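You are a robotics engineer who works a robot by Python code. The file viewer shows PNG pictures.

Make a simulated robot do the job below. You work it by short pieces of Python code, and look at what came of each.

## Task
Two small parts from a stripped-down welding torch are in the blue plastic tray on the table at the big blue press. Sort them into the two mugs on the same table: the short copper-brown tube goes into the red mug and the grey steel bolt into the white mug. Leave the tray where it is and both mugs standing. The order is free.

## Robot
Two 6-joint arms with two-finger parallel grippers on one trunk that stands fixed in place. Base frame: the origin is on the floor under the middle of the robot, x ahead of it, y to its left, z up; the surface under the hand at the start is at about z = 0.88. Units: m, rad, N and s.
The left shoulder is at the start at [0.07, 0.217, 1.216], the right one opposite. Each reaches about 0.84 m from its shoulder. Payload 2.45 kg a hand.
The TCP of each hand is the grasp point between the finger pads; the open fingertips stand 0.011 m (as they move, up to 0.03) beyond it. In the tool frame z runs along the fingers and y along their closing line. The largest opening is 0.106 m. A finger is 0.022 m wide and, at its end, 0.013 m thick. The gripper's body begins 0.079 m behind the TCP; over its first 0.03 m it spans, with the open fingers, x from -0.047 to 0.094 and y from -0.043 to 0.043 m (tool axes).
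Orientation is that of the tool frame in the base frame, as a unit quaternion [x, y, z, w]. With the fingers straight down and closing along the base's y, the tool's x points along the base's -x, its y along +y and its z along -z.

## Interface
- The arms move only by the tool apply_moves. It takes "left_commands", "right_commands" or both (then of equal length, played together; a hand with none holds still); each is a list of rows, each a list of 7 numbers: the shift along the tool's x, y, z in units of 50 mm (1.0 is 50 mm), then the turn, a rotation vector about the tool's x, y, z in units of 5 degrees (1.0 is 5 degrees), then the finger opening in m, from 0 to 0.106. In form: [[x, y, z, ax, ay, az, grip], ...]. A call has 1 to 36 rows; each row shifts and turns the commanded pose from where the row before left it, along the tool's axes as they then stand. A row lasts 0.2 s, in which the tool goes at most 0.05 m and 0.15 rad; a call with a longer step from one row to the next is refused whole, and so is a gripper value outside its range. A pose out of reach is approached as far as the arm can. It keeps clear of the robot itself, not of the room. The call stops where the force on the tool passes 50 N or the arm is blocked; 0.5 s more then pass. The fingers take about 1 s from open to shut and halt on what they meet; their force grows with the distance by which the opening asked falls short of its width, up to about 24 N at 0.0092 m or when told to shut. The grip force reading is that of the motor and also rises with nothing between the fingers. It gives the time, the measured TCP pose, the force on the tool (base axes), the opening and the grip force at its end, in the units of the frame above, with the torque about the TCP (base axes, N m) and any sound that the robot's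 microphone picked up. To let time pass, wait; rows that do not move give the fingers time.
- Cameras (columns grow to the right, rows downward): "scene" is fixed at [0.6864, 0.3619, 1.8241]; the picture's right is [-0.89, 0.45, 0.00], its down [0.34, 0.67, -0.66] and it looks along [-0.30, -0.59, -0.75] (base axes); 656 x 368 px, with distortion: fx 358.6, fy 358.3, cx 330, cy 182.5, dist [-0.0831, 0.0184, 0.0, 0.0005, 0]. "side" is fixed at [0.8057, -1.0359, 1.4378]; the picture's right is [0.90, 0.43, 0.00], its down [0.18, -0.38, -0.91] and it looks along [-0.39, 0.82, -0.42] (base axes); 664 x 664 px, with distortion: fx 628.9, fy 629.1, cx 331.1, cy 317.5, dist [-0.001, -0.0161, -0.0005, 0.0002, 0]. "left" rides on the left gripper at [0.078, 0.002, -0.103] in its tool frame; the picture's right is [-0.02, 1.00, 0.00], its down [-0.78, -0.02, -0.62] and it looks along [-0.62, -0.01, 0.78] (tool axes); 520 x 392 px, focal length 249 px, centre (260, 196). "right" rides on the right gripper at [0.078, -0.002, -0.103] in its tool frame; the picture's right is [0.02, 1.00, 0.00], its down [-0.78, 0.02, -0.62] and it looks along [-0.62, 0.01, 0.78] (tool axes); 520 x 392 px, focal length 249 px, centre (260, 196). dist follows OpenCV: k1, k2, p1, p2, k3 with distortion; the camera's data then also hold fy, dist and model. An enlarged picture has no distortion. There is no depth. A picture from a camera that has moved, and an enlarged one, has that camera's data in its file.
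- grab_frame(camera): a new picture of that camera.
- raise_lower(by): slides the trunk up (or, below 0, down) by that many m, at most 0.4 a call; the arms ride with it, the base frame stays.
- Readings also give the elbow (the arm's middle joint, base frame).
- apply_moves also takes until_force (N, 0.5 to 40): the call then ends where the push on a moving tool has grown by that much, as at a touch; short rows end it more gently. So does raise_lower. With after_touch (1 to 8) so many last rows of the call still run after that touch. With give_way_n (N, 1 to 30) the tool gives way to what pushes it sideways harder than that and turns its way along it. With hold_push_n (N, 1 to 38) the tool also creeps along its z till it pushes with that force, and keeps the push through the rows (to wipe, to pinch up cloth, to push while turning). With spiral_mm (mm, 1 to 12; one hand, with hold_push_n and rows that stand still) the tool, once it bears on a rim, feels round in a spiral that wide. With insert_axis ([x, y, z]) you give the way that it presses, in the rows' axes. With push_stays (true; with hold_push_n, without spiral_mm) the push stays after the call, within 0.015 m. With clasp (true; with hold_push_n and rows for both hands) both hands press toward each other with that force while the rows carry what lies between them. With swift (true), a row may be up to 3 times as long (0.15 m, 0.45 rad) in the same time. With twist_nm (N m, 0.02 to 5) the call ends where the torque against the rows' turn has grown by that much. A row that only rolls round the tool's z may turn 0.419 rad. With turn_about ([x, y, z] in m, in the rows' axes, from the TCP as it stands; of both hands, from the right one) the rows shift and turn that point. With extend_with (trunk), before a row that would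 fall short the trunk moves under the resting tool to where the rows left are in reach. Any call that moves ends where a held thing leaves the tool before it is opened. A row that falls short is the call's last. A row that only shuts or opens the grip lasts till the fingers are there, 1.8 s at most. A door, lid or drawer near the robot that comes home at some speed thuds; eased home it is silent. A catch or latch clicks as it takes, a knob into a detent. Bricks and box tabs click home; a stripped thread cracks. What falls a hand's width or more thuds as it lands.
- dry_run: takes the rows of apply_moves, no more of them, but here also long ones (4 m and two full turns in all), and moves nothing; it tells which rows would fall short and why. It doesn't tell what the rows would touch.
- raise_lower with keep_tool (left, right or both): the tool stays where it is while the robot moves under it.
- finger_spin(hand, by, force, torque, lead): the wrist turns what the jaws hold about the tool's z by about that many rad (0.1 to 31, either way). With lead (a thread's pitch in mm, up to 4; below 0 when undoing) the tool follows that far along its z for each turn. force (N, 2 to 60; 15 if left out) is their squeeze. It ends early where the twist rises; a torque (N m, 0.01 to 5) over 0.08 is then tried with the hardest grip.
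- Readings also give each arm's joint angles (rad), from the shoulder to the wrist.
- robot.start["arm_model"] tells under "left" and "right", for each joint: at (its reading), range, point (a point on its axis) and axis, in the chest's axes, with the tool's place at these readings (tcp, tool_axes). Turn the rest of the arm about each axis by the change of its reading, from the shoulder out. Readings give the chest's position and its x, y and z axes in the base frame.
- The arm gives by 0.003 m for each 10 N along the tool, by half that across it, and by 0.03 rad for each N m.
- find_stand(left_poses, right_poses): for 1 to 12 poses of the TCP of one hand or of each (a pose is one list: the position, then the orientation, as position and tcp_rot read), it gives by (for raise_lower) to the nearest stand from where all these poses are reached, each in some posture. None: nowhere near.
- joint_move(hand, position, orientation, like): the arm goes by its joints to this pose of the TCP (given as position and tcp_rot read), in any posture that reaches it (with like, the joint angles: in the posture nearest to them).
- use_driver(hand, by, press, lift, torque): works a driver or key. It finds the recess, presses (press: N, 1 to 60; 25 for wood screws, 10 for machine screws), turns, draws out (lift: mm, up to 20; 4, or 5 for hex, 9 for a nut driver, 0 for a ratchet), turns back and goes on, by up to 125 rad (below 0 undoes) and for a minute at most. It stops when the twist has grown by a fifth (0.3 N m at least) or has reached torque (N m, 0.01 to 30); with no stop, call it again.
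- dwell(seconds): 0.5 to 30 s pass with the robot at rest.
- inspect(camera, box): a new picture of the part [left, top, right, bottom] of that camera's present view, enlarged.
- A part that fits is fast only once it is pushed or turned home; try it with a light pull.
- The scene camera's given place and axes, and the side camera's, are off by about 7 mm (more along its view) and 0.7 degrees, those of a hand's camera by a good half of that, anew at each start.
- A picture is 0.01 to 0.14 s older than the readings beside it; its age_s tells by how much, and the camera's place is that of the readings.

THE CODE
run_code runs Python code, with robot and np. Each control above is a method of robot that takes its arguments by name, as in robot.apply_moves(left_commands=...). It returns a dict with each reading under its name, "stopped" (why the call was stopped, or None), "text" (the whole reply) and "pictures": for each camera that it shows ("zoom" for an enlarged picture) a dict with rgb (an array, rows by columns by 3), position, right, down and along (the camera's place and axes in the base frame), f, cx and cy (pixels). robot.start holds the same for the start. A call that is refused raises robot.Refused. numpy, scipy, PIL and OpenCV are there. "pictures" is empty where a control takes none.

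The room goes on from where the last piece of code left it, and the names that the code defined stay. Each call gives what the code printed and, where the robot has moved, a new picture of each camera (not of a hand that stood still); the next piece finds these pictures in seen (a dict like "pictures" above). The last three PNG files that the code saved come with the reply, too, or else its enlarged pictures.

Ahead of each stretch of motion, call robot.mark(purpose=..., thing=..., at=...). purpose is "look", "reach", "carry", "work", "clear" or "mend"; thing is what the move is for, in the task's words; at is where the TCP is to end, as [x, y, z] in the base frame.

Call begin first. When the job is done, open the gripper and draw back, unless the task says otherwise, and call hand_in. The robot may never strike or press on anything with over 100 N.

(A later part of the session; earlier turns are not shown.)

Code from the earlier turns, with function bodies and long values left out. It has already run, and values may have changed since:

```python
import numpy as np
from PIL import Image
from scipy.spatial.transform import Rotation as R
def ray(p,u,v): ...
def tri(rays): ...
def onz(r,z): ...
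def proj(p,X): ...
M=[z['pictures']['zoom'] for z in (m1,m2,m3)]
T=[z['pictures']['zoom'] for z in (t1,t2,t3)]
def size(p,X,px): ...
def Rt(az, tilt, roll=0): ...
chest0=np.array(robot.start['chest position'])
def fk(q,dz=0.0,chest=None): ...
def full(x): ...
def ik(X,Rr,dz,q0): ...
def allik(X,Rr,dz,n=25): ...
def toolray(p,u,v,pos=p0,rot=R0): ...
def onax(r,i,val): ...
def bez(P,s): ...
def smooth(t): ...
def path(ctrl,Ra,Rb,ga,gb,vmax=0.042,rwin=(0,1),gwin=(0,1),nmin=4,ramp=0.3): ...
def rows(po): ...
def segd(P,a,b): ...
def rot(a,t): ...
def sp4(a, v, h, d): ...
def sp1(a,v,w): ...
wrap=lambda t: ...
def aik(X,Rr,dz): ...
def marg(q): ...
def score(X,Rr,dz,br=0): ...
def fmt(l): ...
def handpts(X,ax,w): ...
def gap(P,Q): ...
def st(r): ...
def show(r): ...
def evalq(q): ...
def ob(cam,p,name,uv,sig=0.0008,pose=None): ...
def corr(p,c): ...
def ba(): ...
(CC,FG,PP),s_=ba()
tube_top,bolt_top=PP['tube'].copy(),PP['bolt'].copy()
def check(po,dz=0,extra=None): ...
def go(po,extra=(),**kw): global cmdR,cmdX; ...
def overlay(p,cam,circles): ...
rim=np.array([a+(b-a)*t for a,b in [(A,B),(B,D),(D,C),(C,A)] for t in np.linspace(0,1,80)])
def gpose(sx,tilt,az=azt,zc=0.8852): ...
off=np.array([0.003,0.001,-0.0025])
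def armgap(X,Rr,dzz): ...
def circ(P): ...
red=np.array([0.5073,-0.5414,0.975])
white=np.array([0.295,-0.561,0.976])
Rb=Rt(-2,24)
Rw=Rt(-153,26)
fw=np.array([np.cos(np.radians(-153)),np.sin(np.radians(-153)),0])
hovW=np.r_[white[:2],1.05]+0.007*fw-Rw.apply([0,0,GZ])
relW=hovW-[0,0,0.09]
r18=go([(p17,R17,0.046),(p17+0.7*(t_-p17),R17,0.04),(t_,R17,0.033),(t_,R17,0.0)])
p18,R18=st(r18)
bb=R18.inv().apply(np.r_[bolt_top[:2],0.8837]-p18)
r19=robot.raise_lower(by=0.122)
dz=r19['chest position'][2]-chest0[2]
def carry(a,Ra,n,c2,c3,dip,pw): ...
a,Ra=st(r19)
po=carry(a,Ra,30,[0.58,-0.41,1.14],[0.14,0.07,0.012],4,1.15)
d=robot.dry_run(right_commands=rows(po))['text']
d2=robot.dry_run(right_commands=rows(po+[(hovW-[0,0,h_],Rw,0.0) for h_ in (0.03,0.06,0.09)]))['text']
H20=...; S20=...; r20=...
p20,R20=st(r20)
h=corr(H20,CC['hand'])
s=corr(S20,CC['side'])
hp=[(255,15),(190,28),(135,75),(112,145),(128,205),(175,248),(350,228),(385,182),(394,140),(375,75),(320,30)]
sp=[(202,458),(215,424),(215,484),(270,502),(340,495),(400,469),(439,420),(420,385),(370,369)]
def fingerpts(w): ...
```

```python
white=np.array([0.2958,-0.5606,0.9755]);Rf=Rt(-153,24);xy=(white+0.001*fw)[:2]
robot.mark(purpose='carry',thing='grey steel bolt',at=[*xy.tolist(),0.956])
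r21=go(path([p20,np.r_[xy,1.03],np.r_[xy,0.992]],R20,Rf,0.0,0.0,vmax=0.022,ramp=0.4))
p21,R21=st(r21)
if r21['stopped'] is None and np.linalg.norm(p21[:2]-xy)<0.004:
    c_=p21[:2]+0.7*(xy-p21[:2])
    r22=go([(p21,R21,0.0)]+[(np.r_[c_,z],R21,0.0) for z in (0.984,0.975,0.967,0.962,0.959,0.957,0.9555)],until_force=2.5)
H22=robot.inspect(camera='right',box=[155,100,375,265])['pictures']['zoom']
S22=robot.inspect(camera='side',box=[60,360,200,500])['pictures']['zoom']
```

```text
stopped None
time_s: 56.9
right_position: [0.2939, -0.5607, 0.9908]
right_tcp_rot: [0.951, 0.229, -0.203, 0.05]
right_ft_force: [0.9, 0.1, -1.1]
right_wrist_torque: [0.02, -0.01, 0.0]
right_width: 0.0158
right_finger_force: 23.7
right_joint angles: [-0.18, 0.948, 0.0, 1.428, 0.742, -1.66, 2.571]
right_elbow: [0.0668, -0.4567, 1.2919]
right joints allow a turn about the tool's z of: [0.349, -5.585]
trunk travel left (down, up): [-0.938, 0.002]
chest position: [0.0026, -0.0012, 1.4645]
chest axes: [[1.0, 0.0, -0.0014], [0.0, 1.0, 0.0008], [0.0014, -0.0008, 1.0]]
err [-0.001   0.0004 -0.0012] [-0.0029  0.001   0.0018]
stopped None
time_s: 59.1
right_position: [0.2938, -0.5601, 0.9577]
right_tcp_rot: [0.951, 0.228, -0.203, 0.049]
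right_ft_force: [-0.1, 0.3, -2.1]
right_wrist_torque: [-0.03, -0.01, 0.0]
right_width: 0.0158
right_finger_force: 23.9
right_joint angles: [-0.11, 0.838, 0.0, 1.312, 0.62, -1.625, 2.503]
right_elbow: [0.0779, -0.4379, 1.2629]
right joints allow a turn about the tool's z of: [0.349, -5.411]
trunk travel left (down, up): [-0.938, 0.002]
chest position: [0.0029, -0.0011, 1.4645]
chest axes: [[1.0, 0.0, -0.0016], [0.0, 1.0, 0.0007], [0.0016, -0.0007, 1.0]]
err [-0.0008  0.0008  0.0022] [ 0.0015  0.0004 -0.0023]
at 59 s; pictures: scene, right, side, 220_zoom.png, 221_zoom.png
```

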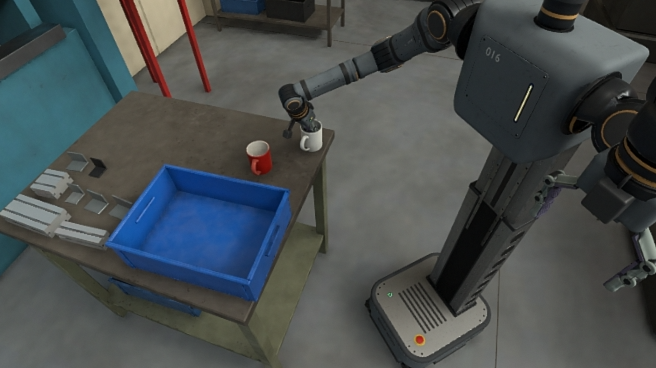

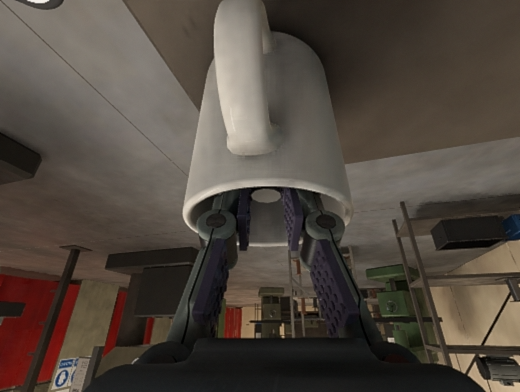

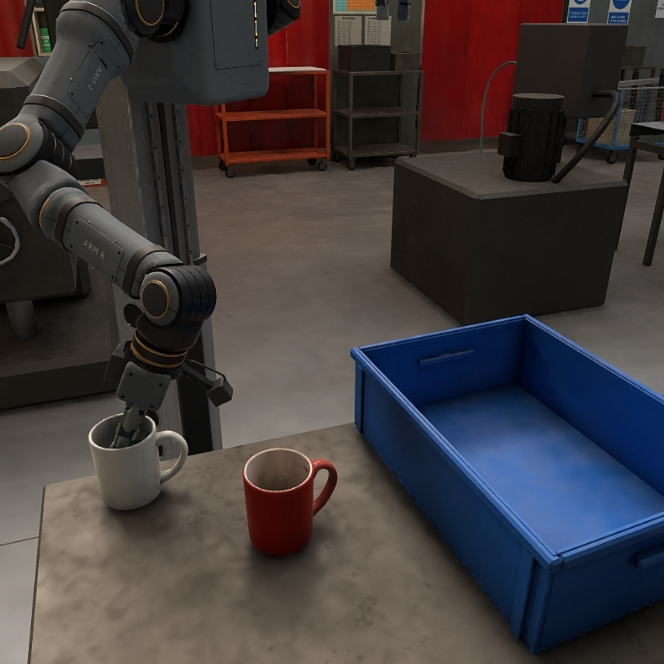

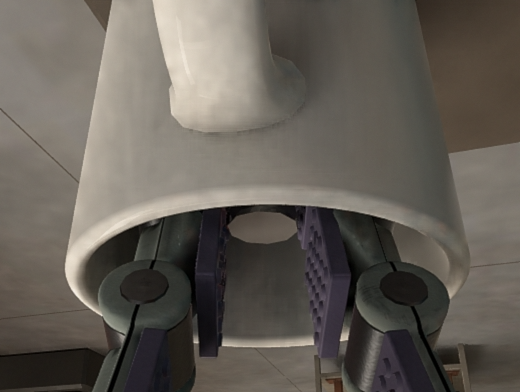

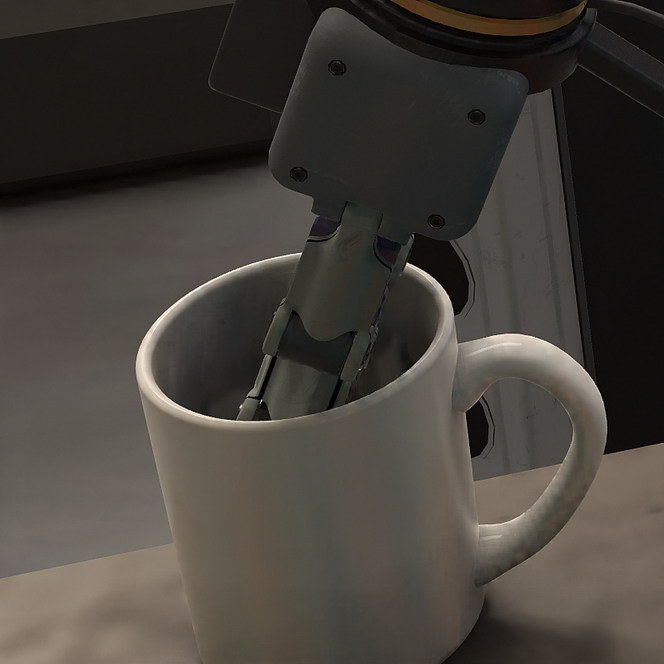

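```python
endp=np.array([0.40,-0.495,1.14])
robot.mark(purpose='clear',thing='grey steel bolt',at=endp.tolist())
r23=robot.apply_moves(right_commands=[[0,0,0,0,0,0,0.021]]);show(r23)
H23=robot.inspect(camera='right',box=[195,150,335,255])['pictures']['zoom']
p23,R23=st(r23)
po=path([p23,p23+[0,0,0.06],p23+[0,0,0.085],p23+[-0.003,-0.002,0.105],p23+[0.03,0.02,0.135],endp],R23,Rt(-150,15),0.021,0.106,rwin=(0.3,1),gwin=(0.38,0.98),vmax=0.028,ramp=0.4)
check(po,dz,lambda X,Rr,H:(X-p23).round(4))
print(robot.dry_run(right_commands=rows(po))['text'])
```

```text
stopped None
time_s: 59.9
right_position: [0.2942, -0.561, 0.9588]
right_tcp_rot: [0.951, 0.228, -0.204, 0.048]
right_ft_force: [-0.3, -1.1, 0.0]
right_mean force: [0.21, -0.42, -0.42]
right_wrist_torque: [0.0, -0.01, -0.02]
right_width: 0.0213
right_finger_force: 0.0
right_joint angles: [-0.108, 0.838, 0.0, 1.311, 0.62, -1.627, 2.501]
right_elbow: [0.0779, -0.4379, 1.2629]
right joints allow a turn about the tool's z of: [0.349, -5.411]
trunk travel left (down, up): [-0.938, 0.002]
chest position: [0.0015, -0.0006, 1.464]
chest axes: [[1.0, 0.0, -0.0014], [0.0, 1.0, 0.0005], [0.0014, -0.0005, 1.0]]
[ 0.294 -0.561  0.959] g 0.021 [-0.1   0.84  1.31  0.62 -1.63  2.5 ] rim: arm 0.248 hand 0.187 | mug arm 0.103 | low 0.926 [0. 0. 0.]
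[ 0.294 -0.561  0.962] g 0.021 [-0.11  0.85  1.32  0.63 -1.64  2.5 ] rim: arm 0.250 hand 0.188 | mug arm 0.106 | low 0.929 [-0.     -0.      0.0034]
[ 0.294 -0.561  0.969] g 0.021 [-0.12  0.87  1.35  0.65 -1.65  2.52] rim: arm 0.254 hand 0.189 | mug arm 0.113 | low 0.936 [-0.     -0.      0.0105]
[ 0.294 -0.561  0.982] g 0.021 [-0.15  0.91  1.39  0.7  -1.66  2.54] rim: arm 0.261 hand 0.191 | mug arm 0.124 | low 0.949 [-0.     -0.      0.0235]
[ 0.294 -0.561  1.002] g 0.021 [-0.18  0.98  1.45  0.77 -1.68  2.58] rim: arm 0.272 hand 0.197 | mug arm 0.142 | low 0.969 [0.     0.     0.0429]
[ 0.295 -0.56   1.026] g 0.021 [-0.22  1.07  1.51  0.87 -1.69  2.63] rim: arm 0.287 hand 0.205 | mug arm 0.165 | low 0.993 [0.0008 0.0005 0.0674]
[ 0.3   -0.557  1.052] g 0.022 [-0.25  1.17  1.57  0.98 -1.69  2.68] rim: arm 0.302 hand 0.214 | mug arm 0.192 | low 1.019 [0.0062 0.004  0.0934]
[ 0.314 -0.549  1.074] g 0.038 [-0.24  1.22  1.62  1.05 -1.7   2.71] rim: arm 0.312 hand 0.218 | mug arm 0.218 | low 1.041 [0.0194 0.0125 0.1154]
[ 0.331 -0.538  1.092] g 0.054 [-0.19  1.22  1.64  1.06 -1.73  2.72] rim: arm 0.320 hand 0.221 | mug arm 0.240 | low 1.059 [0.0368 0.0235 0.133 ]
[ 0.35  -0.526  1.107] g 0.070 [-0.11  1.18  1.66  1.04 -1.79  2.71] rim: arm 0.326 hand 0.223 | mug arm 0.256 | low 1.074 [0.0558 0.0353 0.1481]
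[ 0.368 -0.515  1.12 ] g 0.084 [-0.02  1.12  1.66  0.99 -1.86  2.69] rim: arm 0.331 hand 0.225 | mug arm 0.264 | low 1.104 [0.0737 0.0464 0.1607]
[ 0.382 -0.506  1.129] g 0.095 [ 0.06  1.05  1.66  0.93 -1.92  2.67] rim: arm 0.333 hand 0.226 | mug arm 0.265 | low 1.114 [0.0881 0.0552 0.1701]
[ 0.392 -0.5    1.135] g 0.103 [ 0.12  1.    1.65  0.88 -1.97  2.65] rim: arm 0.335 hand 0.220 | mug arm 0.264 | low 1.120 [0.0978 0.0612 0.1763]
[ 0.397 -0.497  1.138] g 0.106 [ 0.16  0.97  1.64  0.85 -2.    2.64] rim: arm 0.335 hand 0.216 | mug arm 0.263 | low 1.123 [0.1032 0.0644 0.1796]
[ 0.4   -0.495  1.14 ] g 0.106 [ 0.17  0.95  1.64  0.83 -2.01  2.63] rim: arm 0.336 hand 0.214 | mug arm 0.262 | low 1.125 [0.1058 0.066  0.1812]
every row is in reach
at 60 s; pictures: scene, right, side, 224_zoom.png
```

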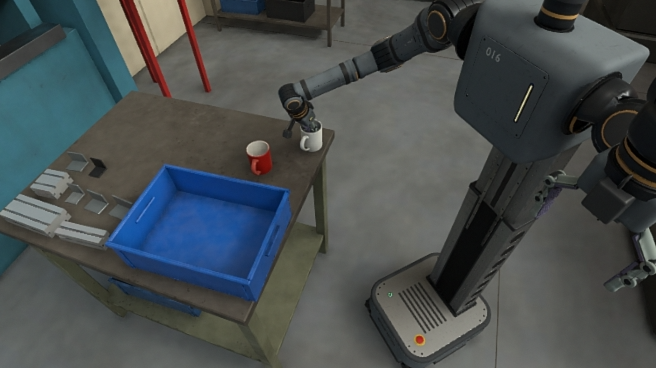

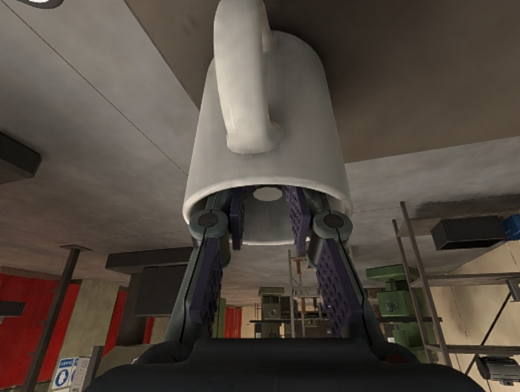

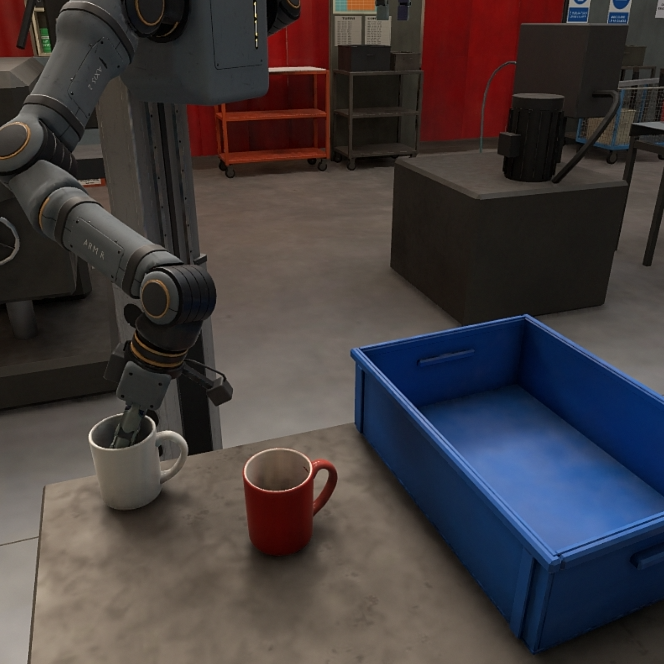

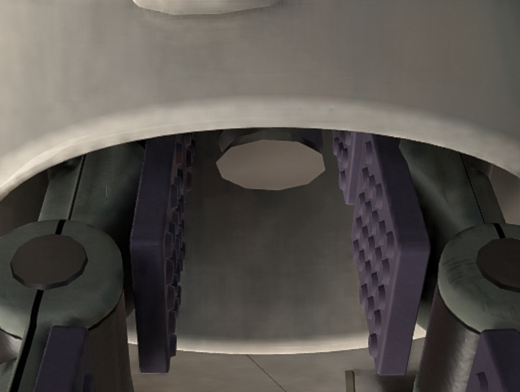

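```python
endp=np.array([0.405,-0.555,1.14])
po=path([p23,p23+[0,0,0.06],p23+[0,0,0.085],p23+[-0.003,0,0.105],p23+[0.035,0.008,0.135],endp],R23,Rt(-153,15),0.021,0.106,rwin=(0.3,1),gwin=(0.38,0.98),vmax=0.028,ramp=0.4)
ms=[score(X-off,Rr,dz) for X,Rr,g in po];d=robot.dry_run(right_commands=rows(po))['text'];print(np.round(ms,2),d)
if min(ms)>0.1 and d.startswith('every'):
    robot.mark(purpose='clear',thing='grey steel bolt',at=endp.tolist())
    r24=go(po)
    Hf=robot.inspect(camera='right',box=[200,30,440,210])['pictures']['zoom']
    Sf=robot.inspect(camera='side',box=[70,380,350,580])['pictures']['zoom']
    Tf=robot.inspect(camera='side',box=[335,300,664,664])['pictures']['zoom']
    Image.fromarray(Hf['rgb']).save('f_hand.png')
    Image.fromarray(np.hstack([M[0]['rgb'],Sf['rgb']])).save('f_mugs.png')
    Image.fromarray(np.hstack([T[0]['rgb'],Tf['rgb']])).save('f_tray.png')
```

```text
[0.38 0.37 0.36 0.35 0.33 0.33 0.34 0.31 0.28 0.21 0.15 0.1  0.07 0.06] every row is in reach
at 60 s; pictures: scene, side
```

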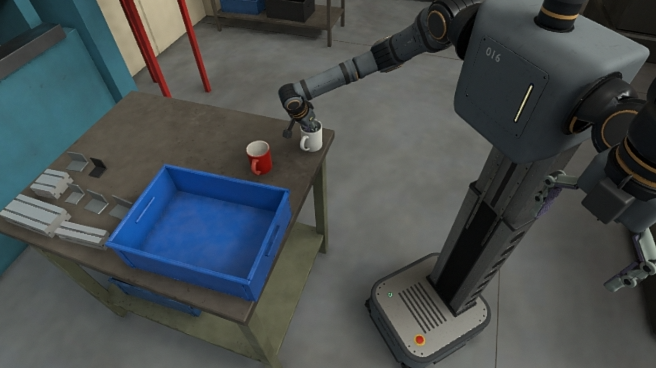

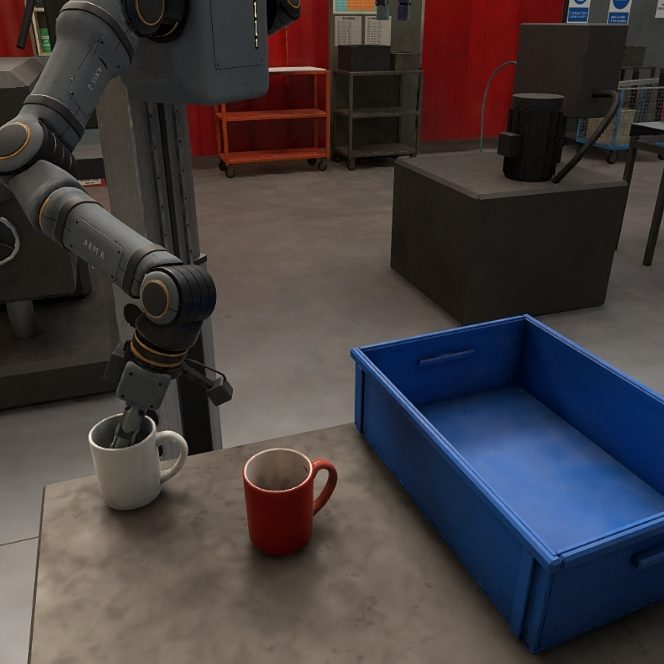

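```python
best=None
for e in ([0.385,-0.555,1.13],[0.40,-0.555,1.13],[0.42,-0.555,1.13],[0.39,-0.53,1.13]):
    for tilt in (15,10,5):
        po=path([p23,p23+[0,0,0.06],p23+[0,0,0.085],p23+[-0.003,0,0.105],p23+[0.035,0.008,0.13],np.array(e)],R23,Rt(-153,tilt),0.021,0.106,rwin=(0.3,1),gwin=(0.4,0.98),vmax=0.028,ramp=0.4)
        m_=min(score(X-off,Rr,dz) for X,Rr,g in po)
        if best is None or m_>best[0]: best=(m_,e,tilt,po)
po=best[3];d=robot.dry_run(right_commands=rows(po))['text'];print(best[:3],d)
if best[0]>0.1 and d.startswith('every'):
    robot.mark(purpose='clear',thing='grey steel bolt',at=best[1])
    r24=go(po)
    Hf=robot.inspect(camera='right',box=[200,30,440,210])['pictures']['zoom']
    Sf=robot.inspect(camera='side',box=[70,380,350,580])['pictures']['zoom']
    Tf=robot.inspect(camera='side',box=[335,300,664,664])['pictures']['zoom']
    Image.fromarray(Hf['rgb']).save('f_hand.png')
    Image.fromarray(np.hstack([M[0]['rgb'],Sf['rgb']])).save('f_mugs.png')
    Image.fromarray(np.hstack([T[0]['rgb'],Tf['rgb']])).save('f_tray.png')
```

```text
(np.float64(0.21051114462537557), [0.42, -0.555, 1.13], 5) every row is in reach
stopped None
time_s: 63.4
right_position: [0.4193, -0.5554, 1.1291]
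right_tcp_rot: [0.972, 0.232, -0.041, 0.011]
right_ft_force: [-0.3, -0.5, 1.0]
right_wrist_torque: [0.0, -0.01, -0.01]
right_width: 0.1057
right_finger_force: 0.1
right_joint angles: [0.133, 1.105, 0.0, 1.44, 1.044, -1.714, 2.55]
right_elbow: [0.118, -0.4841, 1.3377]
right joints allow a turn about the tool's z of: [0.349, -5.411]
trunk travel left (down, up): [-0.938, 0.002]
chest position: [0.002, -0.0009, 1.464]
chest axes: [[1.0, 0.0, -0.0017], [0.0, 1.0, 0.0007], [0.0017, -0.0007, 1.0]]
err [-0.0007 -0.0004 -0.0009] [-0.001  -0.0032 -0.0025]
at 63 s; pictures: scene, right, side, f_hand.png, f_mugs.png, f_tray.png
```

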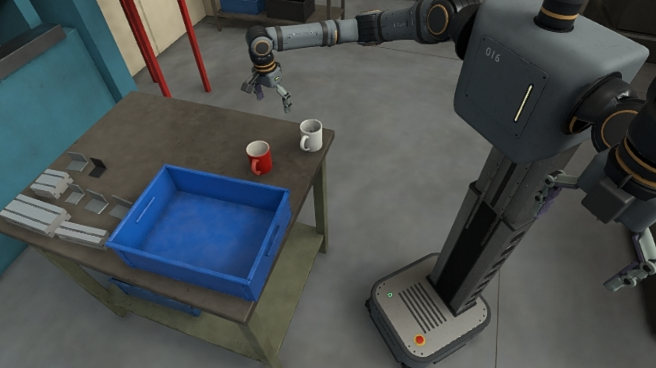

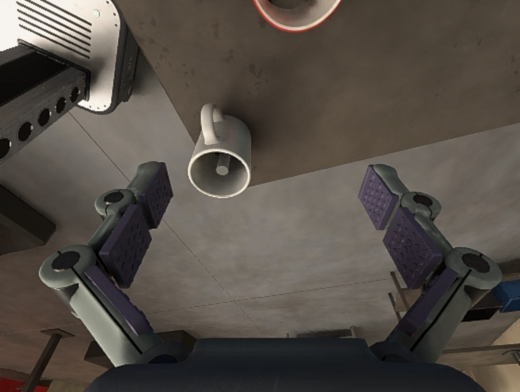

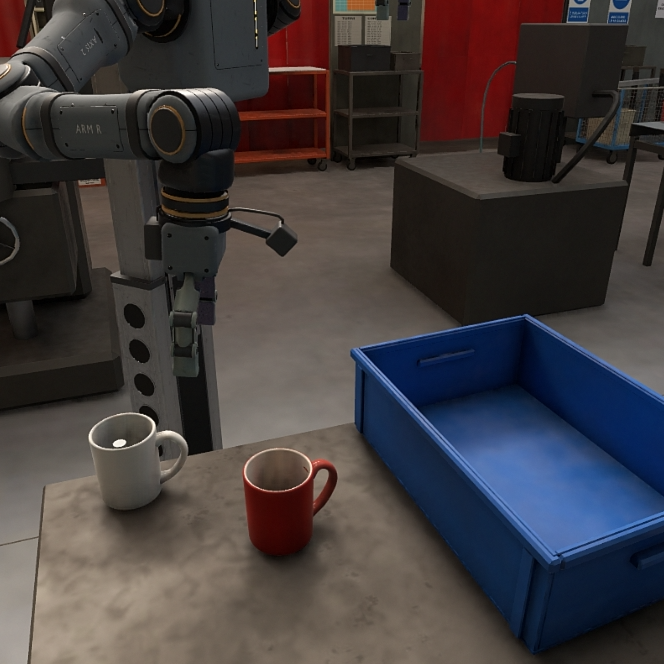

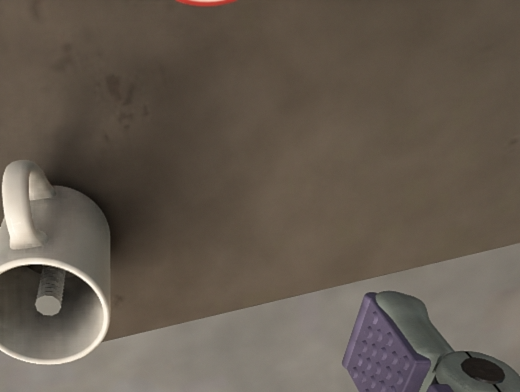

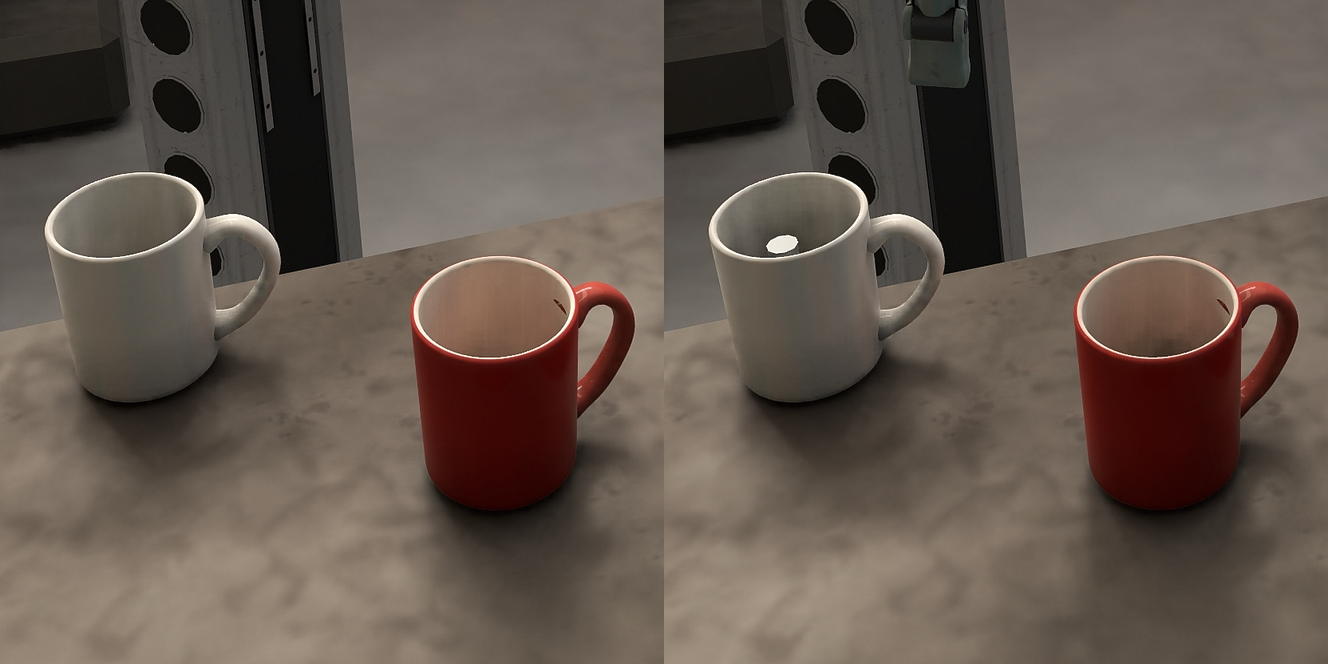

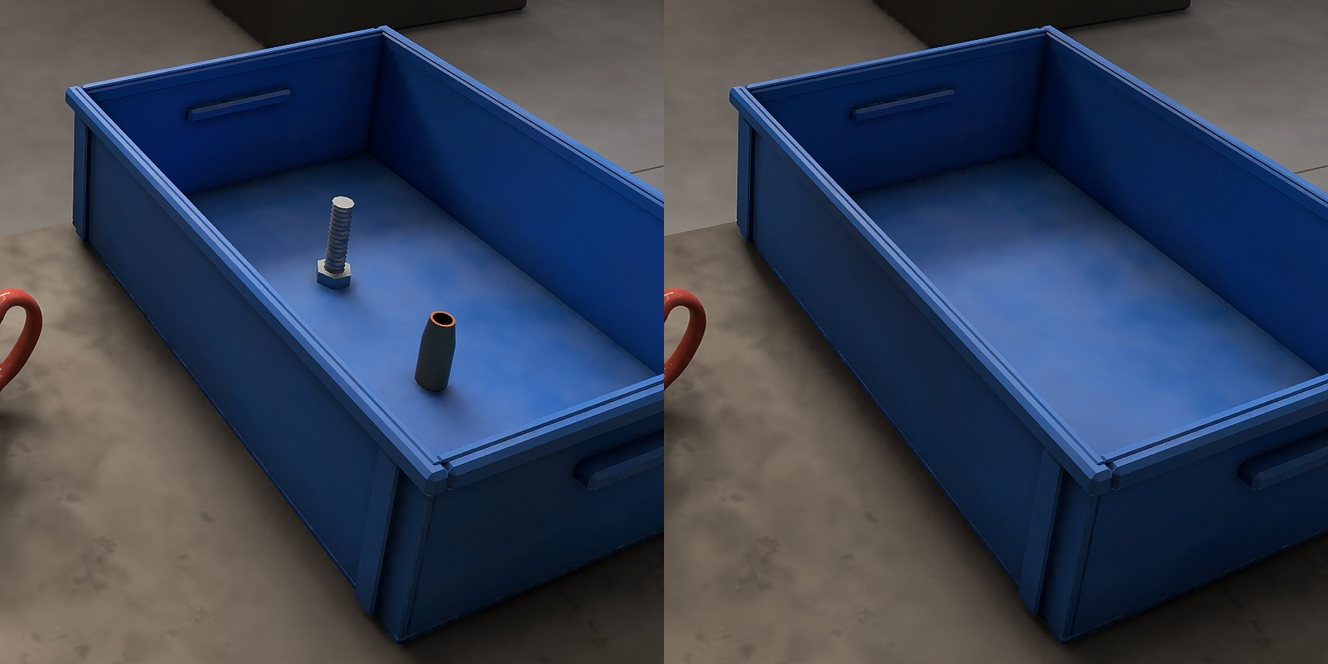

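Request:
hand_in()

```text
Handed in.
```

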